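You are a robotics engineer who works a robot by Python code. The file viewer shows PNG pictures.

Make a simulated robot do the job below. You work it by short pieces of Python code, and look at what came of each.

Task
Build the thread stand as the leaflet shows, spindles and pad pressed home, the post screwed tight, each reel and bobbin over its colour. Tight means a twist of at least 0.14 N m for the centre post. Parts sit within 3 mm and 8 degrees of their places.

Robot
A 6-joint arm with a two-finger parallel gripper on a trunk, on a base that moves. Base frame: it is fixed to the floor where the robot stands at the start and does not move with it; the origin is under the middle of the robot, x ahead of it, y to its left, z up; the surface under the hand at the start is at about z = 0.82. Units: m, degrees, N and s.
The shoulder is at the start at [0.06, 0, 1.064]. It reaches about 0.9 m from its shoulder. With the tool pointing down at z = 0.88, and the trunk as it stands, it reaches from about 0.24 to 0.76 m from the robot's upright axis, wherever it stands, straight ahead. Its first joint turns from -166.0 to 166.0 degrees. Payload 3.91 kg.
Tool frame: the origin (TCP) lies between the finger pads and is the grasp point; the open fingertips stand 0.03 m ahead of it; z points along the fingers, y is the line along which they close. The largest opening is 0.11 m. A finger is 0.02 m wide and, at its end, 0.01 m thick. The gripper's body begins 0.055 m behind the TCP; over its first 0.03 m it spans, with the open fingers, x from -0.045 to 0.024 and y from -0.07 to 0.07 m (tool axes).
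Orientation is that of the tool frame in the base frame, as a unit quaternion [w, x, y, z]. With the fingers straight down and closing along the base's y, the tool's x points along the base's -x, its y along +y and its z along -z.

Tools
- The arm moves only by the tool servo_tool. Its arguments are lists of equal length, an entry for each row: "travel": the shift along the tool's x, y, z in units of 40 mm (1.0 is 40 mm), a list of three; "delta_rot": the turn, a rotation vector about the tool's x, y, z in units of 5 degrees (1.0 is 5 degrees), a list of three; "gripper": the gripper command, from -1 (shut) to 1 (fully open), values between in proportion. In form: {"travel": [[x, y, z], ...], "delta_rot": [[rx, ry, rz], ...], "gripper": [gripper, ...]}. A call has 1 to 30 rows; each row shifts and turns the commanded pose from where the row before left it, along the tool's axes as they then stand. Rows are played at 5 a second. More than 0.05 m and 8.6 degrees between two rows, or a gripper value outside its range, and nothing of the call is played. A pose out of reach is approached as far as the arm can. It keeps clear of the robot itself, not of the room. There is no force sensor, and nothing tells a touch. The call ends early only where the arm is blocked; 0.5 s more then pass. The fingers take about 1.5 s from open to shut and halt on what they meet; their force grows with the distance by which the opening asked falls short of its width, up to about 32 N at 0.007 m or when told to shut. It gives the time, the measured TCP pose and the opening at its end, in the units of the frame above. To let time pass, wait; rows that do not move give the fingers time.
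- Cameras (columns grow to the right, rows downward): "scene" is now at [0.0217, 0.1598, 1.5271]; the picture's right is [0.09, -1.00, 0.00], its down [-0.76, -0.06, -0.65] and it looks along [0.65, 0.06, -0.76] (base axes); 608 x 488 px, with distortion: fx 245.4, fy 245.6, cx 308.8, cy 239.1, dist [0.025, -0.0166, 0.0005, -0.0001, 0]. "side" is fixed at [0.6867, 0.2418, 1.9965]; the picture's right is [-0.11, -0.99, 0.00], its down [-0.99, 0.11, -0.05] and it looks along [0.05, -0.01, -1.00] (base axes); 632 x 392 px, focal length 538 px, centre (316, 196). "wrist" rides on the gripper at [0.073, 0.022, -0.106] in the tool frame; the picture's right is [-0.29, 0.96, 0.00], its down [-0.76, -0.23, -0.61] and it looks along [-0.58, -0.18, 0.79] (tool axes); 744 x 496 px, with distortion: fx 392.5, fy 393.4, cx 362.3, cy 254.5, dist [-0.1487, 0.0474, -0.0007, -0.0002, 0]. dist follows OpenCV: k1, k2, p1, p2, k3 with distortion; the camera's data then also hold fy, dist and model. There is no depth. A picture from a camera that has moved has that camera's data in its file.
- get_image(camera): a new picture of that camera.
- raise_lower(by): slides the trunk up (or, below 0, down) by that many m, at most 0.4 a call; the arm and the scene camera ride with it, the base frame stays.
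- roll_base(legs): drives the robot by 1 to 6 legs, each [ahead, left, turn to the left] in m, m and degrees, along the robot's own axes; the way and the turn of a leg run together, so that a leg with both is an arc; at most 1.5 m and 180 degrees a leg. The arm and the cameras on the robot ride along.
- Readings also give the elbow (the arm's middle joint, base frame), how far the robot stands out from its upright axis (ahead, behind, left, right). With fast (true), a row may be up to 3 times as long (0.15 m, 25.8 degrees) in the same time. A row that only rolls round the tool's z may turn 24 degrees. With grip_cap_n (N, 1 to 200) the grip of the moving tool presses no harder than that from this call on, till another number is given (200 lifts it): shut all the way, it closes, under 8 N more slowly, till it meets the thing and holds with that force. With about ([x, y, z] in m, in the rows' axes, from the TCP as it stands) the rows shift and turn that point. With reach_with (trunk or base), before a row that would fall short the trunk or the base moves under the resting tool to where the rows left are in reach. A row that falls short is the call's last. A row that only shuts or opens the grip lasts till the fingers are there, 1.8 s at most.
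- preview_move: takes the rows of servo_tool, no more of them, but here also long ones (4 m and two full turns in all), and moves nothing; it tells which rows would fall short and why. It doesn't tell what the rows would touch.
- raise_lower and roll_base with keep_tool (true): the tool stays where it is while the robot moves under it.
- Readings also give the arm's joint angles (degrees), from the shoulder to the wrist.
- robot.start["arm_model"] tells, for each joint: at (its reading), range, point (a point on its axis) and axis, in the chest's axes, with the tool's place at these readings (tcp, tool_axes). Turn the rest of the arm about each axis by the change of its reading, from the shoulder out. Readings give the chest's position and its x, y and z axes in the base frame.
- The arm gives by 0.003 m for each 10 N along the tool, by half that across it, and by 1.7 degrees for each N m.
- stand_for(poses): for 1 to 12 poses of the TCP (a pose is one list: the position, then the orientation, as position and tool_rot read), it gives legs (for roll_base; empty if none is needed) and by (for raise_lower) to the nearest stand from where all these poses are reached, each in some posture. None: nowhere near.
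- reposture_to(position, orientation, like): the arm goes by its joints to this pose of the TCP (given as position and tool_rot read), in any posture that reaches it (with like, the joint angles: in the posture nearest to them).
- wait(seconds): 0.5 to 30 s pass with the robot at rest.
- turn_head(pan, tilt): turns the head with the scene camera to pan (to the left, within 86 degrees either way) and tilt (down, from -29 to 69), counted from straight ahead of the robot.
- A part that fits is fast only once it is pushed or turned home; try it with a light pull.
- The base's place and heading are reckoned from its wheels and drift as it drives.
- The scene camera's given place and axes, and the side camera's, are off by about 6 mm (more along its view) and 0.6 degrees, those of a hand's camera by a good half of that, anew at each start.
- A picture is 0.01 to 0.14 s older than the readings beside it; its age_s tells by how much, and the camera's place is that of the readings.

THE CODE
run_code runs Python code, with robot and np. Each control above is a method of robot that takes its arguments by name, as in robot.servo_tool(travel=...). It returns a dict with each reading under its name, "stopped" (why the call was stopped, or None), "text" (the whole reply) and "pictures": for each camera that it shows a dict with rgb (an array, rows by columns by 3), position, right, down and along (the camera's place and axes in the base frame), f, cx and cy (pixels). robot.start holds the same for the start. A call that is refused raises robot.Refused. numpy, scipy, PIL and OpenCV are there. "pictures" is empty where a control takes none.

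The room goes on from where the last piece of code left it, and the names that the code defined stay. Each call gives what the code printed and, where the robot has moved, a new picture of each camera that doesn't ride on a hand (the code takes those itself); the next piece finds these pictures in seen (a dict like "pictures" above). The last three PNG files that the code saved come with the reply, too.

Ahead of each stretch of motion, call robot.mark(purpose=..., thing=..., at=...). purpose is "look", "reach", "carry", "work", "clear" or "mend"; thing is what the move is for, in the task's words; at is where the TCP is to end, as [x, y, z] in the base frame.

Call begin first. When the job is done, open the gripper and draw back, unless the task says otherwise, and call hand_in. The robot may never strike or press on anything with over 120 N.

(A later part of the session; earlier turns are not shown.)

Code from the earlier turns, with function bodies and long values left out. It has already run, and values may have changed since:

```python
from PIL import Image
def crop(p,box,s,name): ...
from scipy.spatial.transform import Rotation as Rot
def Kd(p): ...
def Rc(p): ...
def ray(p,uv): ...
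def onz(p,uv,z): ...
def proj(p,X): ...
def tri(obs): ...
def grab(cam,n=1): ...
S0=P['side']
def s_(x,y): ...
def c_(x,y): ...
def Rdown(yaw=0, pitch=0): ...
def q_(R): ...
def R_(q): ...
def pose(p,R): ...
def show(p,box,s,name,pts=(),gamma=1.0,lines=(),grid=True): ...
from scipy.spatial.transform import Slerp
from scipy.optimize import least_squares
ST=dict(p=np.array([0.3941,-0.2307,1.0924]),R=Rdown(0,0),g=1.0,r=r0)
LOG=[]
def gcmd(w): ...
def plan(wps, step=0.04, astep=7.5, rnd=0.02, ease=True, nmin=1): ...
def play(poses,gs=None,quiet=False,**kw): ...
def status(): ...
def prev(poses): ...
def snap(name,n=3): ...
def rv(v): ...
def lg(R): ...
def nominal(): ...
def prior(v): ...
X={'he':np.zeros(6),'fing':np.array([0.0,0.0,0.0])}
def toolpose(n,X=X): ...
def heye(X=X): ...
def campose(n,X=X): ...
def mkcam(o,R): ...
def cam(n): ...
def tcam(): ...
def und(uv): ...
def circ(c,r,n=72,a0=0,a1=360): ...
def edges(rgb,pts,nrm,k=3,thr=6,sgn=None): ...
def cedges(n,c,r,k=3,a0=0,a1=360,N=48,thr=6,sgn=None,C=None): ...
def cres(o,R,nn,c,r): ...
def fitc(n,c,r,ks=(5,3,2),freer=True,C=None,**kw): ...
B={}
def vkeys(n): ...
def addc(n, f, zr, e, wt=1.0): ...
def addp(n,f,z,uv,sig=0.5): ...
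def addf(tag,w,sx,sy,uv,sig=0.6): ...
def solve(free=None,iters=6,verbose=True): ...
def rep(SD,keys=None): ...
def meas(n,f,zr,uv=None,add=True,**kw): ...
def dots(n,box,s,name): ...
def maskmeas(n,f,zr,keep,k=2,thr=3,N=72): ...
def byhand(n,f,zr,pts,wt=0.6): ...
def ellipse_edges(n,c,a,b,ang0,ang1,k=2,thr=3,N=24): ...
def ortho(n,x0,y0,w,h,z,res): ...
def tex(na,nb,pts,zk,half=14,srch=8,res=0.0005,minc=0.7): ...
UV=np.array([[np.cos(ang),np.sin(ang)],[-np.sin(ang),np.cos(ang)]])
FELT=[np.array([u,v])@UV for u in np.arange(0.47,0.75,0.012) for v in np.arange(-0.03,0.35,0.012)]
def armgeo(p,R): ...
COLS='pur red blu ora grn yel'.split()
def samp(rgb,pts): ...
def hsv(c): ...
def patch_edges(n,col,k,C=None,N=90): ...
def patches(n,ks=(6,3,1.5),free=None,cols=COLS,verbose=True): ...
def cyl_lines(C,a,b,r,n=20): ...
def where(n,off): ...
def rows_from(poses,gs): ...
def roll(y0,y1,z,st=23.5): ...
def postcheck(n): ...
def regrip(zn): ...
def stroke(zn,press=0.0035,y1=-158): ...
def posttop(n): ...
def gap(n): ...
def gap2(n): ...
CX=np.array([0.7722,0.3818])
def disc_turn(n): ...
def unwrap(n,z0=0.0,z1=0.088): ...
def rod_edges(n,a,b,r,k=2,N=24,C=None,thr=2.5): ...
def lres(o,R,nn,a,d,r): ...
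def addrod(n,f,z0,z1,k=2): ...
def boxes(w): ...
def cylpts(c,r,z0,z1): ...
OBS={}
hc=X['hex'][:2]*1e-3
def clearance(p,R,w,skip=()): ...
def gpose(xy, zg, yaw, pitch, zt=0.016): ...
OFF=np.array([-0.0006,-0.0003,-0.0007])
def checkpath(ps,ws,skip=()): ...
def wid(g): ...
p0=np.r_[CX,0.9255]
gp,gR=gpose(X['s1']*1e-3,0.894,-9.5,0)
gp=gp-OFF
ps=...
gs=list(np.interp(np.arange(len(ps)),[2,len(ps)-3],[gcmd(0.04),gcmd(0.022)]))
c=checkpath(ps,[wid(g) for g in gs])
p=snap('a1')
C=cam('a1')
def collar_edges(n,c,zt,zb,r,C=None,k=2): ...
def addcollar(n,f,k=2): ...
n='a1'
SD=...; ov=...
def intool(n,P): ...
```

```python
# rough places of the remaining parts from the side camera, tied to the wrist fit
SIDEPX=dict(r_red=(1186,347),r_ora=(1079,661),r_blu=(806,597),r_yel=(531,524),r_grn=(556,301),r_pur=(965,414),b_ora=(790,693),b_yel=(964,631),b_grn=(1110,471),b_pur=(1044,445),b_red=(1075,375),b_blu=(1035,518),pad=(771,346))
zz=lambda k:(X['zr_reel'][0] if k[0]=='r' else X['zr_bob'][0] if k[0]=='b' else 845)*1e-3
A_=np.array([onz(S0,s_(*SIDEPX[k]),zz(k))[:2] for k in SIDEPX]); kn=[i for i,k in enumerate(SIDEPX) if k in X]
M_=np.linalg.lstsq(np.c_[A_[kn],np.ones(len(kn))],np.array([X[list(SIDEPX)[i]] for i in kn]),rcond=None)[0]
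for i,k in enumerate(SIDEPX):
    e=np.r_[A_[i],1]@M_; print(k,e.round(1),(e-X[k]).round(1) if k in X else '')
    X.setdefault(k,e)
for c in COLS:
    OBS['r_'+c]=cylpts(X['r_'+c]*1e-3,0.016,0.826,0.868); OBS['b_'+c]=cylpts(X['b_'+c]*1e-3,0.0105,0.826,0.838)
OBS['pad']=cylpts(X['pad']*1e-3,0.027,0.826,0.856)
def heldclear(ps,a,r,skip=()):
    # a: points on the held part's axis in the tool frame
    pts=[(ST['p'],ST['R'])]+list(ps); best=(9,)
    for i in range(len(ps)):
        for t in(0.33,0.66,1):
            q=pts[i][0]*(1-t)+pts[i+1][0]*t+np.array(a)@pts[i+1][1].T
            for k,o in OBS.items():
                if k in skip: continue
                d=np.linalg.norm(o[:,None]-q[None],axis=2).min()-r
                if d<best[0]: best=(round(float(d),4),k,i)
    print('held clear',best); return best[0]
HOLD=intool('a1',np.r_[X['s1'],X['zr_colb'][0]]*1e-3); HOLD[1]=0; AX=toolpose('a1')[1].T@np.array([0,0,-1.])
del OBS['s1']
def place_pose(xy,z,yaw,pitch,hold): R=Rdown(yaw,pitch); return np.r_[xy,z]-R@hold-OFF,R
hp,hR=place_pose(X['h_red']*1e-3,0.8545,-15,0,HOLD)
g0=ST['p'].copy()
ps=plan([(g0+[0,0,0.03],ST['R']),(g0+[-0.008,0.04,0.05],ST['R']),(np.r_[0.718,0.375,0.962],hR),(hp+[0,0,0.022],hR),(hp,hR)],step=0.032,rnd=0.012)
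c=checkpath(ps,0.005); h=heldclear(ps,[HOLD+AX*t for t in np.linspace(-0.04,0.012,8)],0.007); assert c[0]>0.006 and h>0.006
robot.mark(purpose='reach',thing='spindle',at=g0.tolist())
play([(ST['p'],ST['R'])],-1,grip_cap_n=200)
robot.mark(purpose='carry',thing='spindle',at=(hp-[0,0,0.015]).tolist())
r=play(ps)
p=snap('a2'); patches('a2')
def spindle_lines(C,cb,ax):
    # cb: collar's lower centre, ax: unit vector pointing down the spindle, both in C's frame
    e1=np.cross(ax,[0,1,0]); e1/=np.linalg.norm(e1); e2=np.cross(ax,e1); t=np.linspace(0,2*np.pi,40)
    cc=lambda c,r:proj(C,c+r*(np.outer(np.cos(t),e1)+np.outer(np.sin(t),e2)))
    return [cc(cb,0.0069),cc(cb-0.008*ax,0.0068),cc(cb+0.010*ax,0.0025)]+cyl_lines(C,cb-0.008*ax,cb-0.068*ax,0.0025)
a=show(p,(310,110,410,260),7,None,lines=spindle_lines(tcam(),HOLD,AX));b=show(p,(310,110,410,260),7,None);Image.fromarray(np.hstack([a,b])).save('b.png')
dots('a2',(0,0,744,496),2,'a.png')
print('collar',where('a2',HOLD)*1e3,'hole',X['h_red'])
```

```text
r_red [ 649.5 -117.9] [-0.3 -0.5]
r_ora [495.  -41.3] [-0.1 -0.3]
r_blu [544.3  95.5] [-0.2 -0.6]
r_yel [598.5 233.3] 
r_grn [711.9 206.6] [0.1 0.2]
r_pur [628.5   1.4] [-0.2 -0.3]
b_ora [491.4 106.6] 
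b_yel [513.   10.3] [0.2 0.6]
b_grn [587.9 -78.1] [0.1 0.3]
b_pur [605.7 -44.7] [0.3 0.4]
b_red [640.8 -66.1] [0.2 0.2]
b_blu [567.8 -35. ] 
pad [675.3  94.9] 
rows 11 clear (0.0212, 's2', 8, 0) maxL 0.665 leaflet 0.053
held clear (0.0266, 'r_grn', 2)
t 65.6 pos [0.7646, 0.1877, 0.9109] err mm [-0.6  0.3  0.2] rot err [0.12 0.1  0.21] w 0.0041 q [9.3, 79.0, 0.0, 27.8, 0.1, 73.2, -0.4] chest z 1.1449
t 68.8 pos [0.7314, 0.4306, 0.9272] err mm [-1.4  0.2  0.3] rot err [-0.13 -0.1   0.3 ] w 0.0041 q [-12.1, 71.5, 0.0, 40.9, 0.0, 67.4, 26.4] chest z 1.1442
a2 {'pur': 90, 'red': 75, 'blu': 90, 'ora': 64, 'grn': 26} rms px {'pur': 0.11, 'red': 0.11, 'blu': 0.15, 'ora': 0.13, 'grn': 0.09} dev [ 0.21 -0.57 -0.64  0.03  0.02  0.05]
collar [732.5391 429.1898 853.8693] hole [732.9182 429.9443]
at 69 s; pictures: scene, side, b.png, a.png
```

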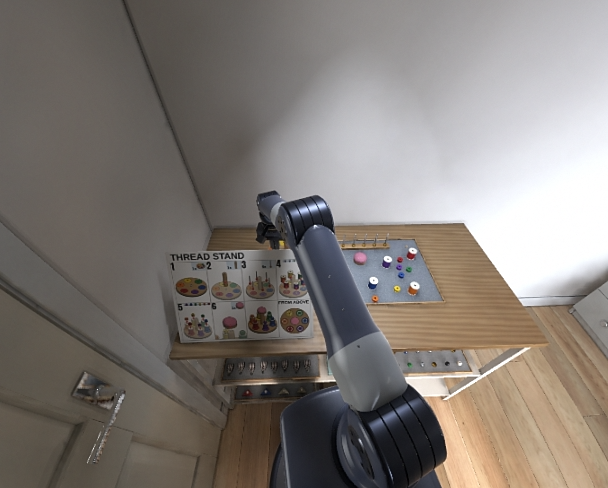

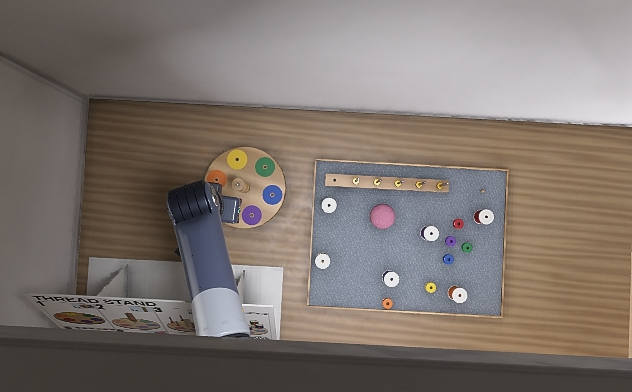

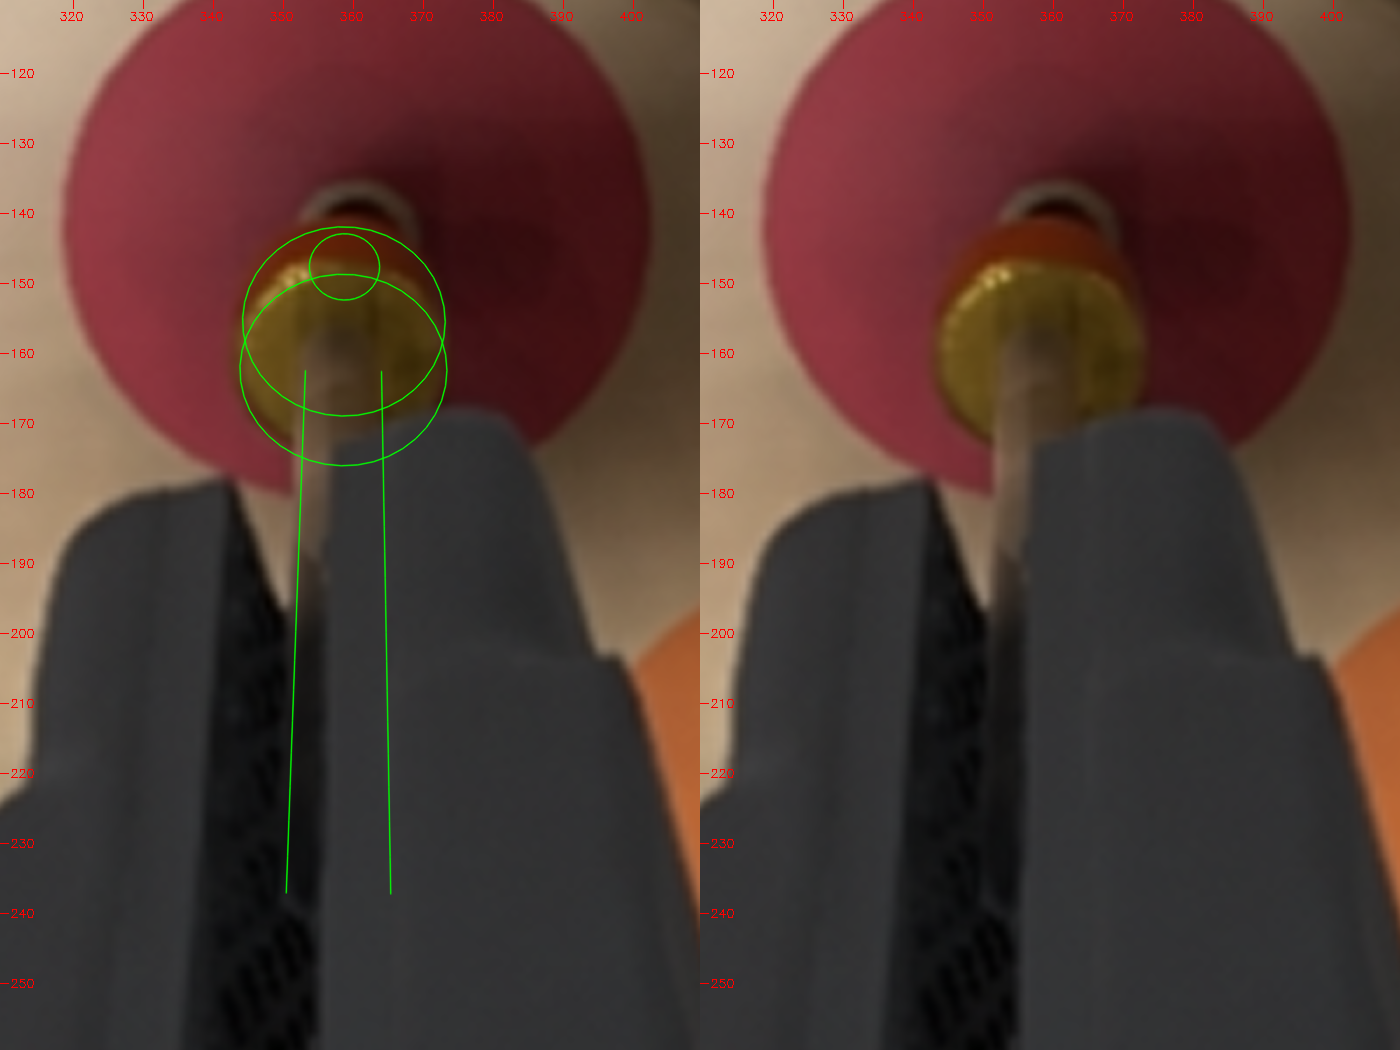

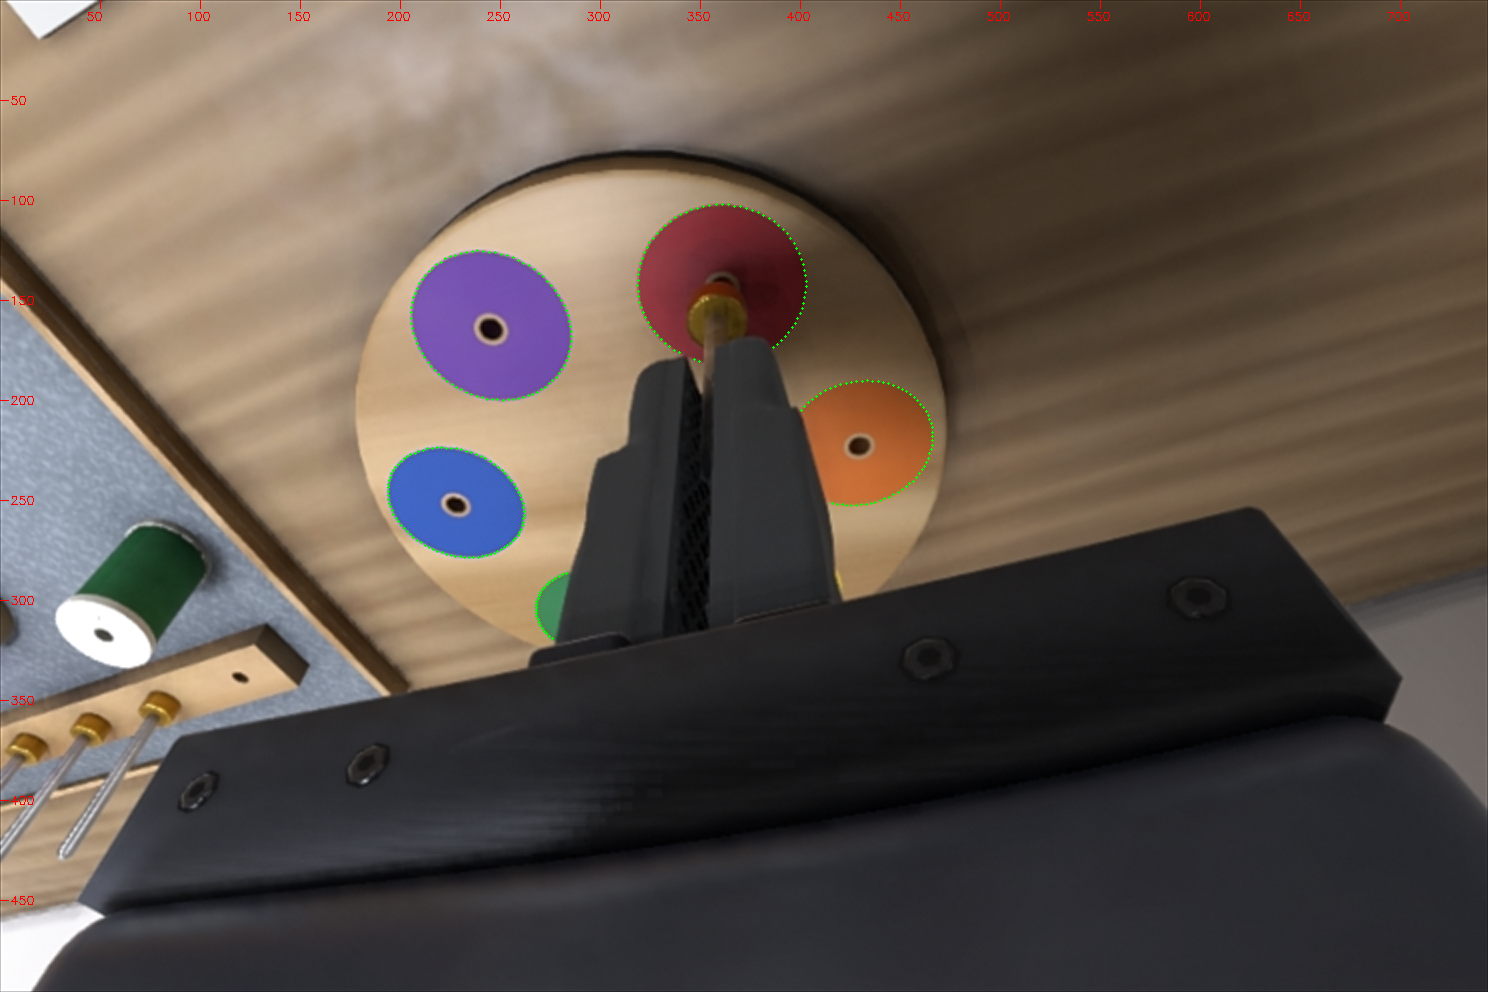

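```python
def fit_collar(n,c,ks=(3,2,1.5),freez=False,C=None):
    # c: lower centre of the collar (m); returns the centre at that height
    C=C or cam(n); o,R=C['position'],Rc(C); c=np.array(c,float); h=(X['zr_col'][0]-X['zr_colb'][0])*1e-3
    for k in ks:
        d=o[:2]-c[:2]; a=np.degrees(np.arctan2(d[1],d[0]))
        eb=cedges(n,c,0.0069,k,a-85,a+85,24,2.5,C=C)
        et=np.vstack([cedges(n,c+[0,0,h],0.0068,k,a+95,a+120,6,2.5,C=C),cedges(n,c+[0,0,h],0.0068,k,a-140,a-95,9,2.5,C=C)])
        nb,nt=und(eb),und(et)
        f=lambda x:np.r_[cres(o,R,nb,np.r_[x[:2]*1e-3,x[2]*1e-3 if freez else c[2]],0.0069),cres(o,R,nt,np.r_[x[:2]*1e-3,(x[2]*1e-3 if freez else c[2])+h],0.0068)]
        s=least_squares(f,c*1e3,loss='cauchy',f_scale=0.3); c[:2]=s.x[:2]*1e-3
        if freez: c[2]=s.x[2]*1e-3
    ov.setdefault(n,[]).extend([eb,et]); return c,round(float(np.median(np.abs(s.fun))),2),len(s.fun)
c,rms,k=fit_collar('a2',where('a2',HOLD)); print(c*1e3,rms,k,intool('a2',c)*1e3,X['h_red'])
print(fit_collar('a2',c,freez=True))
dots('a2',(330,125,390,185),16,'a.png')
```

```text
[731.9267 429.3991 853.8693] 0.33 31 [-0.1355  0.0481 71.6984] [732.9182 429.9443]
(array([0.7308, 0.43  , 0.8572]), 0.28, 31)
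at 69 s; pictures: a.png
```

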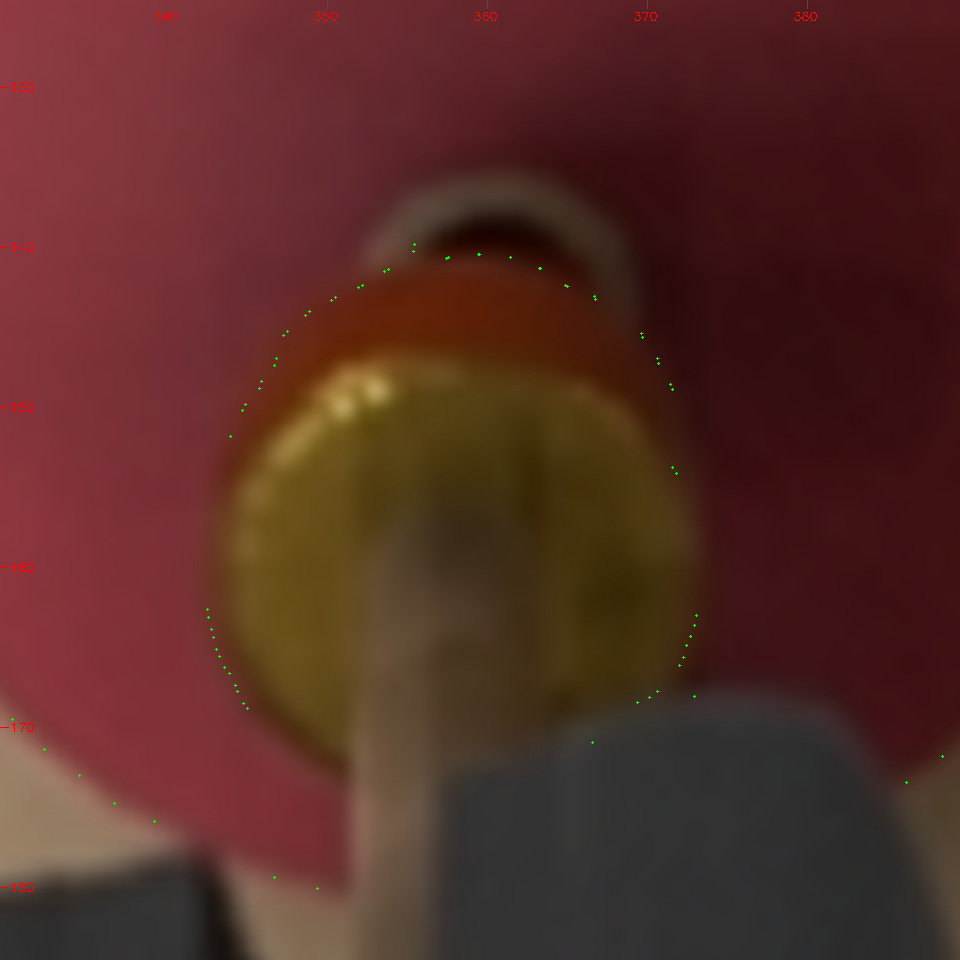

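```python
HOLD=intool('a2',c); d=np.r_[X['h_red']*1e-3-c[:2],0]; b0=ST['p']+d; zc=c[2]
def at(z): return (b0+[0,0,z-zc],ST['R'])
robot.mark(purpose='carry',thing='spindle',at=at(0.839)[0].tolist())
r=play([at(0.8525),at(0.8505),at(0.847),at(0.843),at(0.839)])
def spcheck(n,col):
    p=snap(n); patches(n); w=where(n,HOLD); c,rms,k=fit_collar(n,w)
    print('collar if rigid',w*1e3,'fit',c*1e3,rms,k,'hole',X['h_'+col],'tcp-cmd',(toolpose(n)[0]-ST['p'])*1e3)
    C=cam(n); seat=np.r_[X['h_'+col]*1e-3,0.8391]; u=proj(C,seat); box=(u[0]-40,u[1]-40,u[0]+40,u[1]+60)
    a=show(p,box,8,None,lines=spindle_lines(C,seat,np.array([0,0,-1.]))[:2],gamma=0.7);b=show(p,box,8,None,gamma=0.7);Image.fromarray(np.hstack([a,b])).save(n+'.png')
    return w
spcheck('a3','red')
```

```text
t 70.2 pos [0.7327, 0.43, 0.9123] err mm [-1.1 -1.   0.3] rot err [-0.11  0.01  0.3 ] w 0.0041 q [-12.1, 73.2, 0.0, 40.1, 0.0, 66.6, 26.4] chest z 1.1442
a3 {'pur': 90, 'red': 67, 'blu': 90, 'ora': 62, 'grn': 21} rms px {'pur': 0.1, 'red': 0.11, 'blu': 0.17, 'ora': 0.12, 'grn': 0.12} dev [ 0.22 -0.22  0.11  0.06 -0.02 -0.01]
collar if rigid [733.3488 429.9446 839.5634] fit [733.2467 430.0439 839.5634] 0.16 33 hole [732.9182 429.9443] tcp-cmd [-0.534  -1.0643 -0.7679]
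at 70 s; pictures: scene, side, a3.png
```

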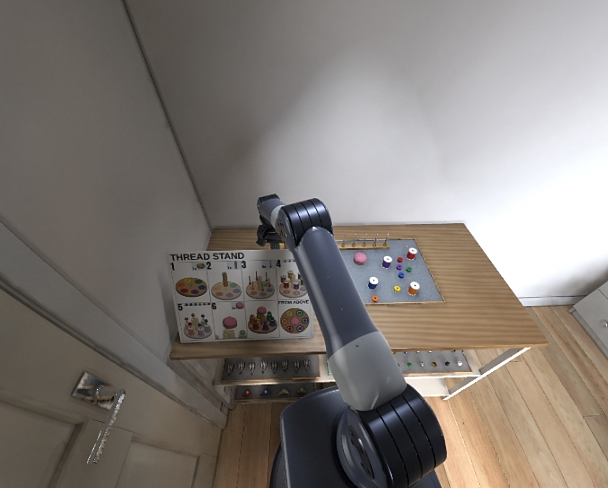

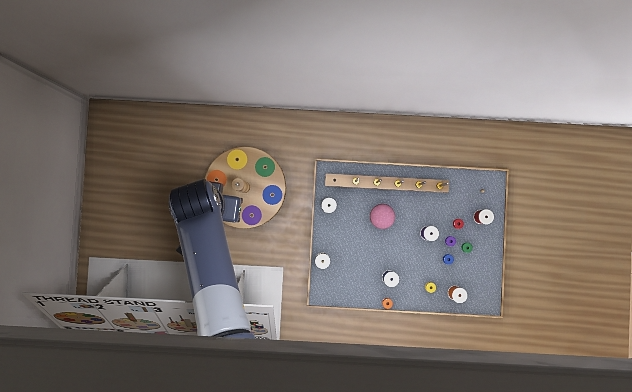

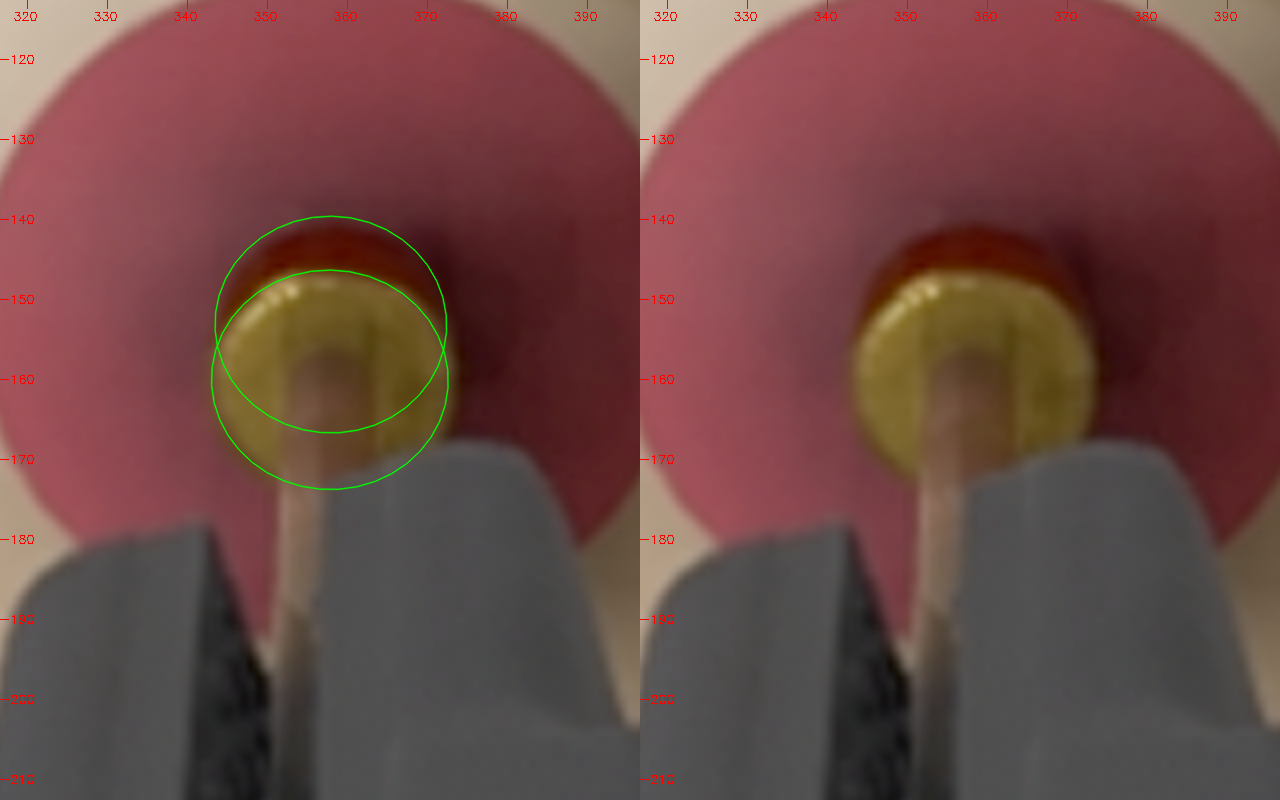

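```python
robot.mark(purpose='work',thing='spindle',at=at(0.839)[0].tolist())
b0=b0+[-0.0003,0.0002,0]
r=play([at(0.8365),at(0.8335),at(0.831)])
spcheck('a4','red')
```

```text
t 71.1 pos [0.7328, 0.43, 0.9119] err mm [-0.7 -1.2  7.9] rot err [-0.14 -0.21  0.3 ] w 0.0041 q [-12.2, 73.4, 0.0, 39.9, 0.0, 66.5, 26.5] chest z 1.1449
a4 {'pur': 90, 'red': 67, 'blu': 90, 'ora': 62, 'grn': 21} rms px {'pur': 0.11, 'red': 0.12, 'blu': 0.18, 'ora': 0.11, 'grn': 0.09} dev [-0.01  0.18 -0.32  0.02  0.    0.03]
collar if rigid [733.5251 429.9428 839.1077] fit [733.0949 430.0615 839.1077] 0.17 35 hole [732.9182 429.9443] tcp-cmd [-0.3192 -1.2376  6.7755]
at 71 s; pictures: scene, side, a4.png
```

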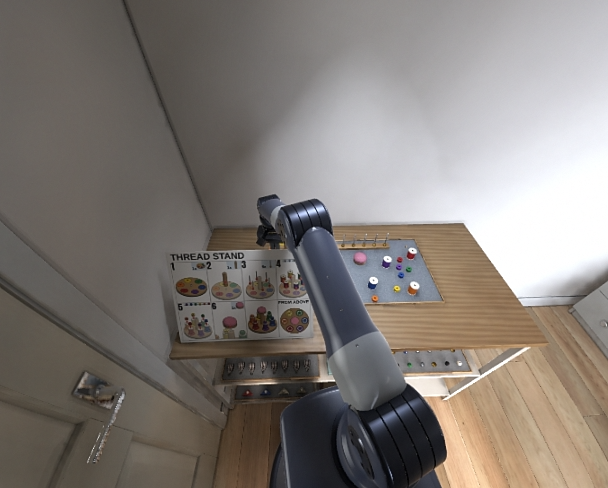

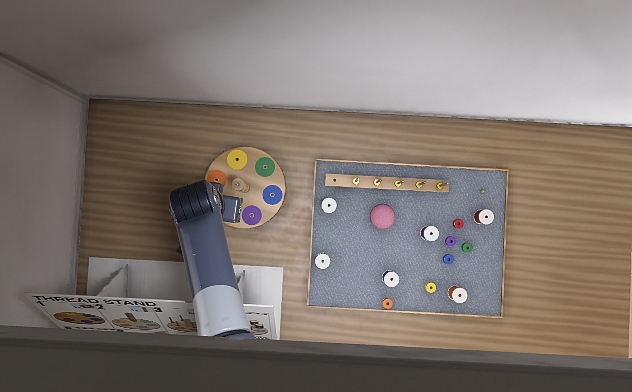

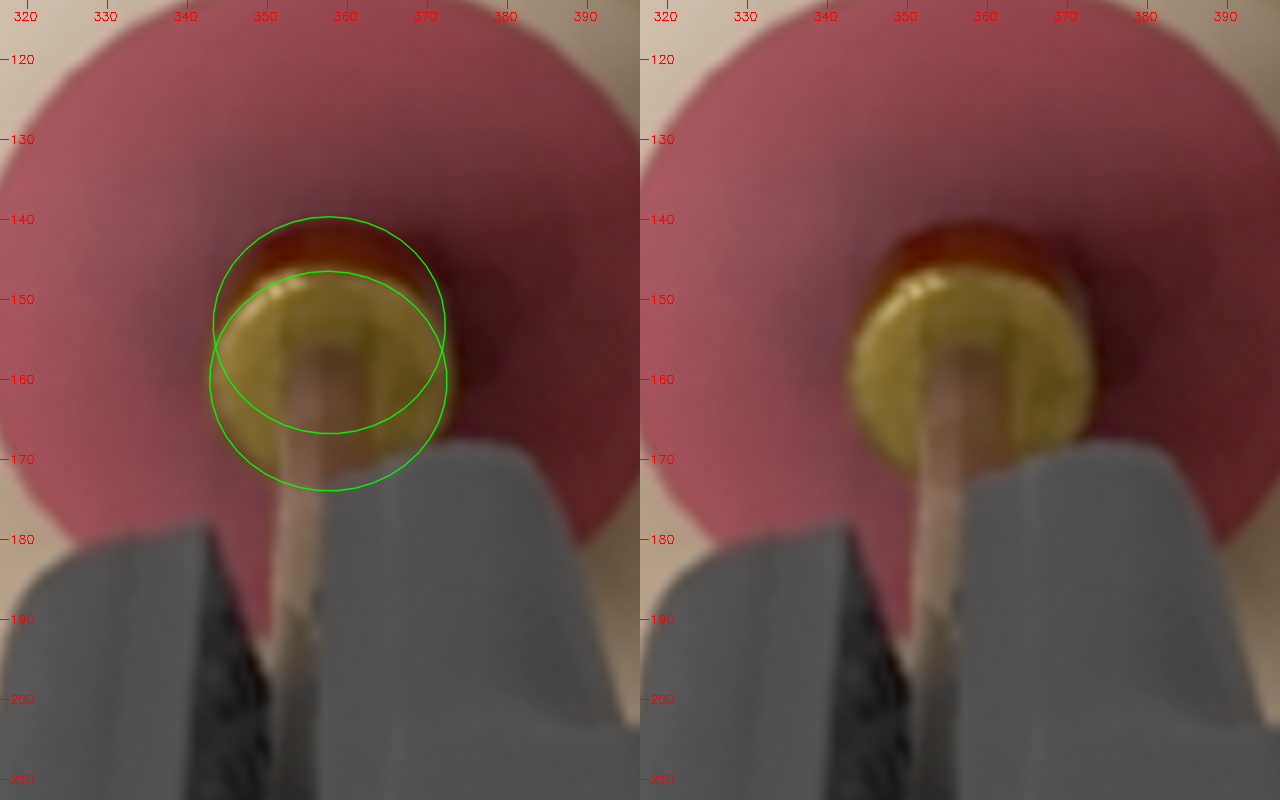

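```python
r=play([at(0.836),at(0.8405)])
spcheck('a5','red')
```

```text
t 71.7 pos [0.7329, 0.4283, 0.9107] err mm [-0.6 -2.9 -2.8] rot err [-0.14 -0.21  0.3 ] w 0.0041 q [-12.2, 73.1, 0.0, 40.4, -0.1, 66.2, 26.5] chest z 1.1439
a5 {'pur': 90, 'red': 67, 'blu': 90, 'ora': 61, 'grn': 21} rms px {'pur': 0.11, 'red': 0.11, 'blu': 0.18, 'ora': 0.12, 'grn': 0.08} dev [-0.03  1.03  0.06 -0.01  0.    0.04]
collar if rigid [733.5751 429.8834 838.7873] fit [733.1702 429.9567 838.7873] 0.21 34 hole [732.9182 429.9443] tcp-cmd [-0.2501 -1.2405 -3.0448]
at 72 s; pictures: scene, side, a5.png
```

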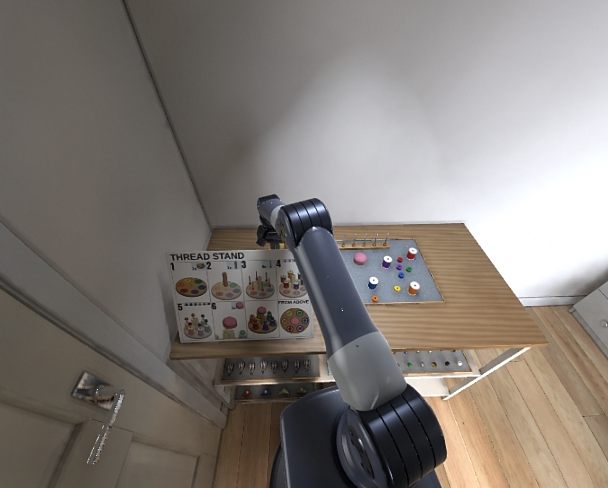

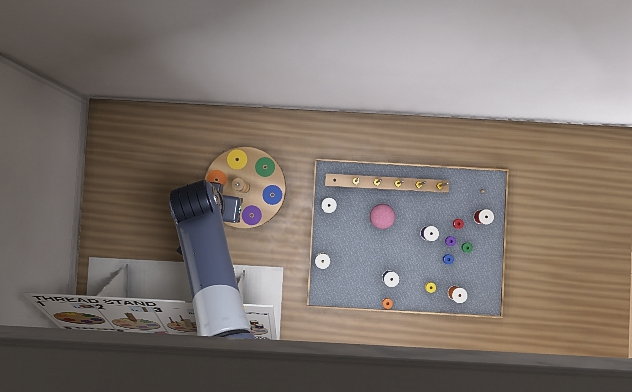

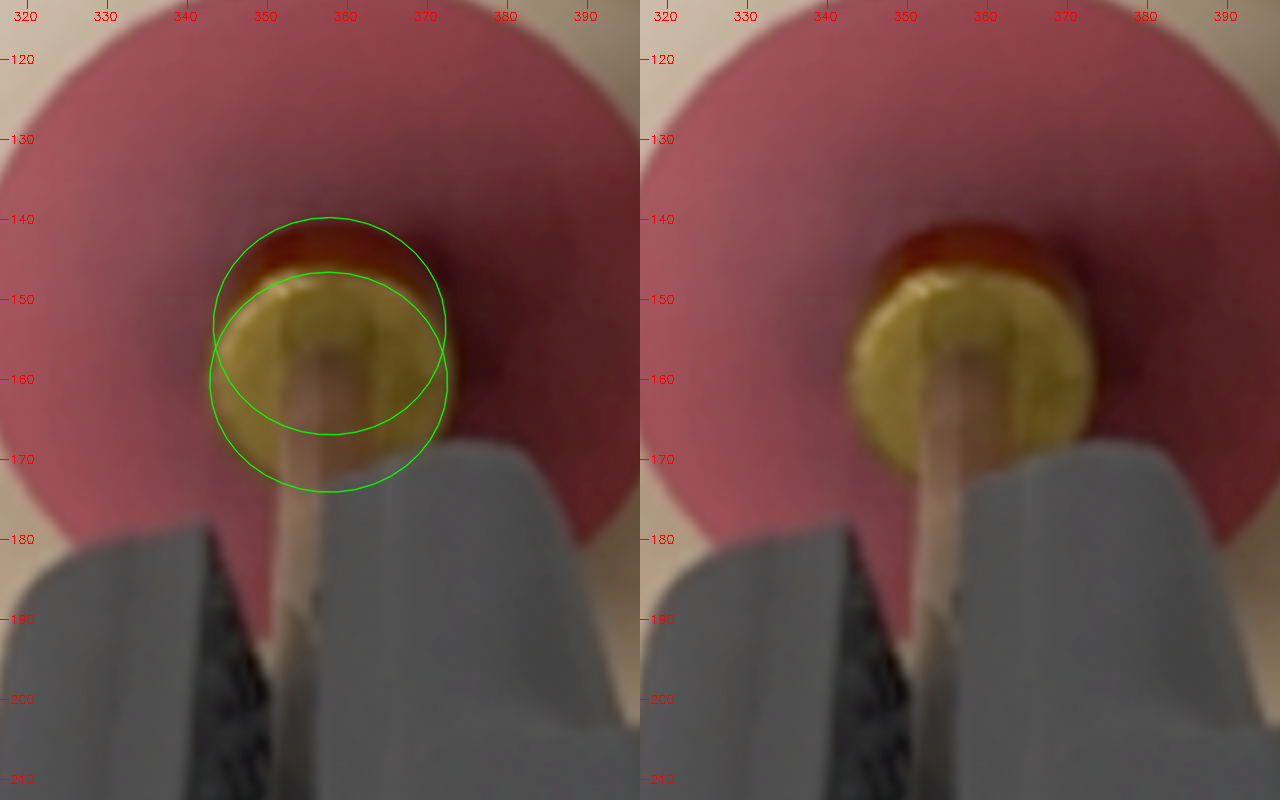

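```python
import itertools
def allobs(skip=()):
    ks=[k for k in OBS if k not in skip]; return np.vstack([OBS[k] for k in ks]),np.concatenate([[i]*len(OBS[k]) for i,k in enumerate(ks)]),ks
def fastclear(p,R,w,O,held=None):
    m=np.abs(O[:,:2]-p[:2]).max(1)<0.17
    if not m.any(): return 1
    q=(O[m]-p)@R; bx=boxes(w)
    d=np.sqrt((np.maximum(0,np.maximum(bx[None,:,:,0]-q[:,None,:],q[:,None,:]-bx[None,:,:,1]))**2).sum(2).min())
    if held is not None:
        for a,ax,l,r in held:      # cylinder from a along ax for l, radius r
            t=(q-a)@ax; rad=np.linalg.norm(q-a-np.outer(t,ax),axis=1)
            d=min(d,np.hypot(np.maximum(0,rad-r),np.maximum(0,np.maximum(-t,t-l))).min())
    return d
def autopath(gp,gR,a,b,w,held=None,margin=0.012,vmax=0.042,skip=(),v0=0.012,v1=0.010):
    P0,R0=ST['p'],ST['R']; A=P0+[0,0,a]; E=gp+[0,0,b]; O=allobs(skip)[0]; t=np.linspace(0,1,60)[:,None]
    sl=Slerp([0,1],Rot.from_matrix([R0,gR])); Rm=sl(np.clip(t[:,0]**2*(3-2*t[:,0]),0,1)).as_matrix(); cands=[]
    for h1,h2,dx in itertools.product((0.025,0.04,0.06,0.08,0.11,0.14,0.18),(0.025,0.04,0.06,0.08,0.11,0.14,0.18),(0,-0.02,-0.04,0.02)):
        c=(1-t)**3*A+3*(1-t)**2*t*(A+[0,0,h1])+3*(1-t)*t**2*(E+[0,0,h2])+t**3*E+np.array([dx,0,0])*16*t**2*(1-t)**2
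        cands.append((np.linalg.norm(np.diff(c,axis=0),axis=1).sum(),h1,h2,dx,c))
    cands.sort(key=lambda x:x[0])
    e0=min(margin,fastclear(A,R0,w,O,held)-0.0012); e1=min(margin,fastclear(E,gR,w,O,held)-0.0012)
    for L,h1,h2,dx,c in cands:
        ok=True
        for i in list(range(44,14,-2))+list(range(46,60,2))+list(range(14,0,-2)):
            need=min(margin,e0+0.15*np.linalg.norm(c[i]-A),e1+0.15*np.linalg.norm(c[i]-E))
            g=armgeo(c[i],Rm[i])
            if g[1] is None or g[0]>0.69 or g[1]<0.02 or fastclear(c[i],Rm[i],w,O,held)<need: ok=False;break
        if ok: break
    assert ok,'no path'
    Pp=np.vstack([P0,c,gp]); Rr=Rot.from_matrix(np.concatenate([[R0],Rm,[gR]]))
    ds=np.maximum(np.linalg.norm(np.diff(Pp,axis=0),axis=1),np.degrees((Rr[:-1].inv()*Rr[1:]).magnitude())/8*vmax)+1e-9; s=np.r_[0,np.cumsum(ds)]; L=s[-1]
    for n in range(3,60):
        v=np.minimum(vmax,np.minimum(v0+0.012*np.arange(n),v1+0.009*np.arange(n)[::-1]))
        if v.sum()>=L: break
    u=np.minimum(np.cumsum(v)/v.sum()*L,L); S=Slerp(s,Rr)
    ps=[(np.array([np.interp(x,s,Pp[:,k]) for k in range(3)]),S([x]).as_matrix()[0]) for x in u]; ps[-1]=(gp,gR)
    print('path',round(L,3),'h',h1,h2,dx,'rows',n,'end clear',round(e0+0.0012,4),round(e1+0.0012,4),'goal',clearance(gp,gR,w,skip),armgeo(gp,gR))
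    return ps
OBS['p_red']=cylpts(X['h_red']*1e-3,0.0025,0.845,0.910)
LEFT=[2,3,4,5,6]
PL=dict(red=(-15,0),ora=(-10,11),yel=(8,18),pur=(5,0),grn=(-20,12),blu=(-8,5))
def localise(n):
    vkeys(n); ov[n]=[]
    if ST['p'][1]>0.15: patches(n)
    for it in range(2):
        for m in ('w5','w1','a1','w4'):
            if it==0: tex(m,n,FELT,'z_floor')
        for i in LEFT:
            u=proj(cam(n),np.r_[X['s%d'%i]*1e-3,0.845])
            if 25<u[0]<720 and 20<u[1]<230 and not (275<u[0]<450 and u[1]>175): addcollar(n,'s%d'%i,2 if it==0 else 1.5)
        SD=solve(['v:'+n],verbose=False)
    print(n,'dev',X['v:'+n].round(2),'sd',SD['v:'+n].round(2),'tcp-cmd',((toolpose(n)[0]-ST['p'])*1e3).round(2))
def go_spindle(i,col,yaw=-9.5):
    global HOLD,AX
    gp,gR=gpose(X['s%d'%i]*1e-3,0.894,yaw,PL[col][1]); gp=gp-OFF
    robot.mark(purpose='clear',thing='spindle',at=(ST['p']+[0,0,0.04]).tolist())
    p0=ST['p']-[0,0,0.0015]; old=ST['p']; ST['p']=p0
    ps=autopath(gp,gR,0.03,0.03,0.022); ST['p']=old
    play([(p0,ST['R'])]*2,[-1,gcmd(0.022)],quiet=True)
    robot.mark(purpose='reach',thing='spindle',at=gp.tolist())
    play(ps); n='p%d'%i; snap(n); localise(n)
    c,rms,k=fit_collar(n,np.r_[X['s%d'%i],X['zr_colb'][0]]*1e-3)
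    HOLD=intool(n,c); AX=toolpose(n)[1].T@np.array([0,0,-1.]); print('collar',c*1e3,rms,k,X['s%d'%i],'hold',HOLD*1e3,AX)
    dots(n,(150,40,600,300),3,n+'.png')
go_spindle(2,'ora')
```

```text
path 0.36 h 0.025 0.025 -0.02 rows 12 end clear 0.0074 0.0086 goal (0.0084, 's2', 7) (np.float64(0.625), 0.117)
t 75.3 pos [0.7544, 0.1433, 0.9101] err mm [-0.2 -0.2 -0.3] rot err [0.11 0.05 0.06] w 0.0221 q [13.6, 71.7, 0.0, 44.3, 1.1, 53.1, -4.9] chest z 1.1438
w5 p2 tex 36
w1 p2 tex 32
a1 p2 tex 26
w4 p2 tex 30
p2 dev [-0.44 -0.62  0.15 -0.07  0.01 -0.02] sd [0.06 0.03 0.07 0.02 0.04 0.01] tcp-cmd [ 0.27 -1.08 -0.52]
collar [757.1899 142.6275 838.5566] 0.19 37 [757.0402 142.6967] hold [11.3548  0.4879 70.4541] [ 0.1898 -0.0014  0.9818]
at 75 s; pictures: scene, side, p2.png
```

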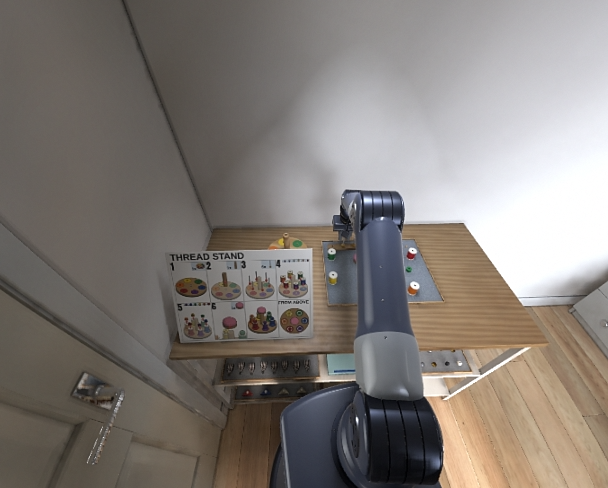

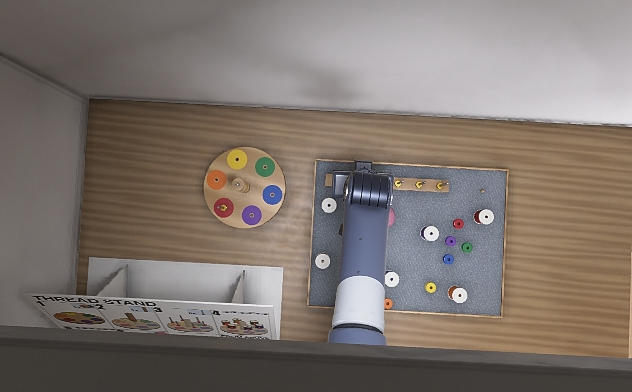

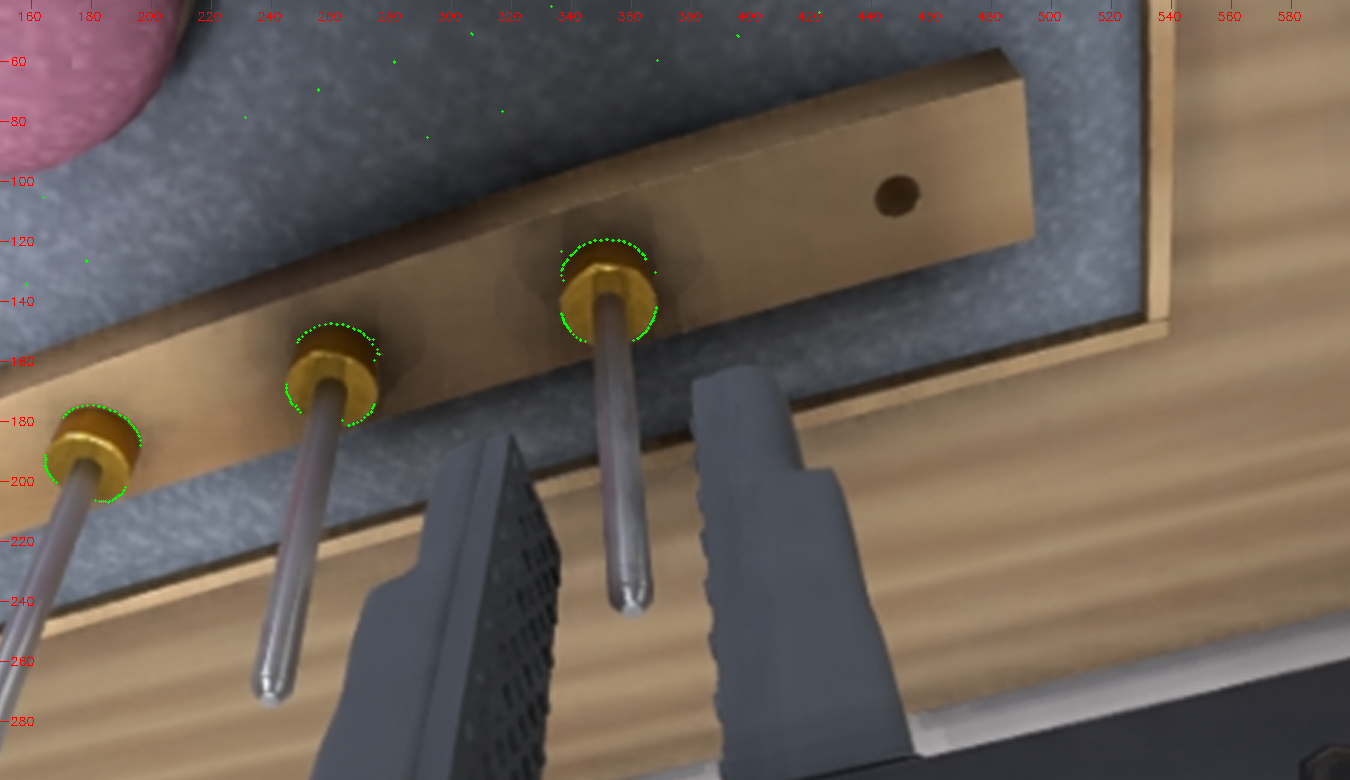

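```python
OFF=np.array([-0.0005,-0.0007,-0.0008])
def carry_spindle(i,col):
    global HOLD,b0,zc
    HOLD[1]=0; LEFT.remove(i); del OBS['s%d'%i]
    hp,hR=place_pose(X['h_'+col]*1e-3,0.8545,*PL[col],HOLD)
    held=[(HOLD-0.008*AX,AX,0.02,0.007),(HOLD-0.07*AX,AX,0.07,0.0025)]
    ps=autopath(hp,hR,0.02,0.01,0.005,held,margin=0.014,v0=0.008)
    play([(ST['p'],ST['R'])],-1)
    robot.mark(purpose='carry',thing='spindle',at=(hp-[0,0,0.015]).tolist())
    play(ps); n='h%d'%i; snap(n); patches(n)
    w=where(n,HOLD); c,rms,k=fit_collar(n,w); H2=intool(n,c)
    print('rigid',w*1e3,'fit',c*1e3,rms,k,'shift in hand',(H2-HOLD)*1e3,'hole',X['h_'+col],'axis',toolpose(n)[1]@AX,'tcp-cmd',(toolpose(n)[0]-ST['p'])*1e3)
    HOLD=H2; b0=ST['p']+np.r_[X['h_'+col]*1e-3-c[:2],0]; zc=c[2]
    u=proj(cam(n),c); a=dots(n,(u[0]-35,u[1]-45,u[0]+35,u[1]+55),8,None); b=dots(n,(120,0,620,400),2,None); Image.fromarray(np.hstack([a,b])).save(n+'.png')
carry_spindle(2,'ora')
```

```text
path 0.461 h 0.14 0.18 0.02 rows 15 end clear 0.0152 0.0152 goal (0.0275, 'post', 8) (np.float64(0.661), 0.041)
t 76.4 pos [0.756, 0.143, 0.9107] err mm [ 1.4 -0.5  0.3] rot err [0.11 0.05 0.06] w 0.004 q [13.5, 71.7, 0.0, 44.2, 1.1, 53.2, -4.8] chest z 1.1438
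t 80.4 pos [0.7916, 0.4393, 0.9262] err mm [-0.9 -0.6 -0.4] rot err [-0.01  0.06  0.55] w 0.004 q [-13.0, 76.9, 0.0, 30.2, -4.5, 62.8, 24.1] chest z 1.1444
h2 {'pur': 60, 'red': 44, 'blu': 90, 'ora': 82, 'grn': 21, 'yel': 46} rms px {'pur': 0.14, 'red': 0.12, 'blu': 0.16, 'ora': 0.17, 'grn': 0.1, 'yel': 0.15} dev [ 0.21  0.02  0.53 -0.    0.07 -0.  ]
rigid [793.8334 438.5692 854.4548] fit [793.2756 438.6432 854.4548] 0.33 39 shift in hand [ 0.5524 -0.0195 -0.1055] hole [794.2943 438.7982] axis [-0.0024 -0.0006 -1.    ] tcp-cmd [-0.7411 -1.0149 -0.8382]
at 80 s; pictures: scene, side, h2.png
```

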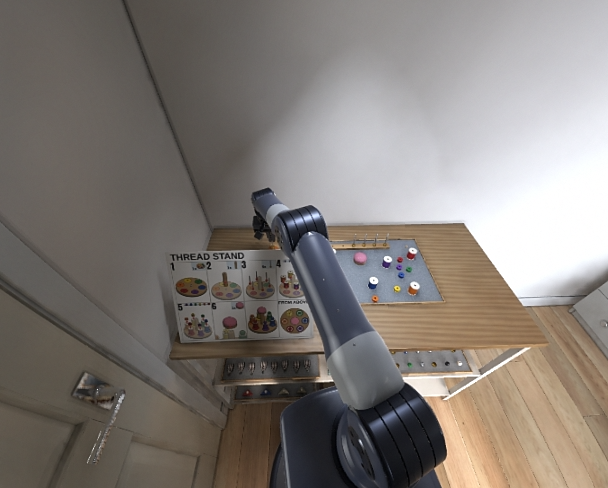

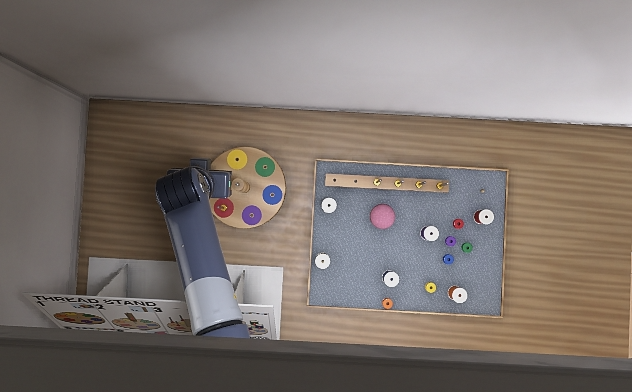

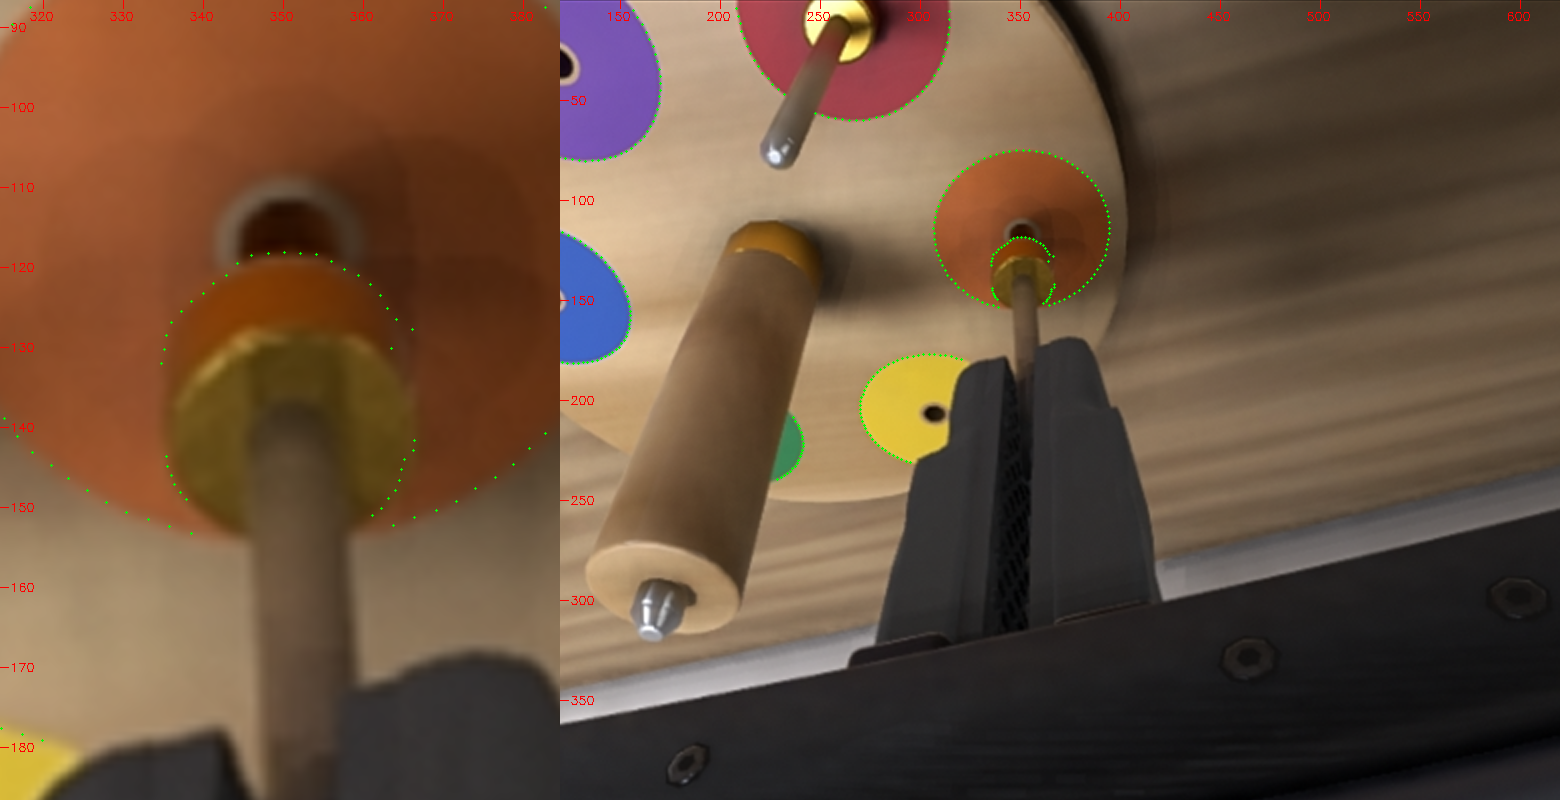

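```python
def atp(z):
    zt=ST['R'][:,2]; over=max(0,0.839-z); lat=0.5*over*(-zt[2])*np.r_[zt[:2],0]
    return (b0+[0,0,z-zc]+lat,ST['R'])
def press_spindle(i,col):
    robot.mark(purpose='work',thing='spindle',at=atp(0.839)[0].tolist())
    play([atp(z) for z in(0.8525,0.8505,0.847,0.843,0.839,0.835,0.8315)])
    w=spcheck('i%d'%i,col); u=(toolpose('i%d'%i)[0]-ST['p'])[2]
    c=fit_collar('i%d'%i,np.r_[w[:2],0.8391])[0]; off=np.linalg.norm(c[:2]*1e3-X['h_'+col]); print('off',off)
    if w[2]>0.8402 or off>0.9: print('NOT SEATED?'); return False
    play([atp(0.836),atp(0.8405)])
    w2=spcheck('j%d'%i,col); print('rise',(w2[2]-w[2])*1e3)
    OBS['p_'+col]=cylpts(X['h_'+col]*1e-3,0.0025,0.845,0.910)
    return w2[2]-w[2]<0.0005
print(press_spindle(2,'ora'))
```

```text
t 82.1 pos [0.7928, 0.4396, 0.9105] err mm [-1.4 -0.3  6.8] rot err [-0.01  0.06  0.55] w 0.004 q [-13.1, 78.9, 0.0, 28.8, -4.6, 62.2, 24.2] chest z 1.1438
i2 {'pur': 65, 'red': 48, 'blu': 90, 'ora': 85, 'grn': 23, 'yel': 43} rms px {'pur': 0.11, 'red': 0.1, 'blu': 0.19, 'ora': 0.2, 'grn': 0.12, 'yel': 0.13} dev [-0.53 -0.02  0.48 -0.03  0.06 -0.06]
collar if rigid [794.179  438.9824 839.6041] fit [794.1696 438.9232 839.6041] 0.11 39 hole [794.2943 438.7982] tcp-cmd [-1.5692 -0.6876  7.2654]
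off 0.12914591295161829
t 82.7 pos [0.7928, 0.4395, 0.9105] err mm [-0.8 -0.6 -2.2] rot err [-0.01  0.06  0.55] w 0.004 q [-13.1, 78.4, 0.0, 29.7, -4.7, 61.8, 24.2] chest z 1.1434
j2 {'pur': 65, 'red': 48, 'blu': 90, 'ora': 85, 'grn': 23, 'yel': 43} rms px {'pur': 0.11, 'red': 0.11, 'blu': 0.2, 'ora': 0.21, 'grn': 0.12, 'yel': 0.14} dev [-0.58  0.05  0.47 -0.03  0.04 -0.06]
collar if rigid [794.1741 438.9498 839.6025] fit [794.1571 438.93   839.6025] 0.14 37 hole [794.2943 438.7982] tcp-cmd [-0.9152 -0.8419 -1.7369]
rise -0.001578186716533203
True
at 83 s; pictures: scene, side, i2.png, j2.png
```

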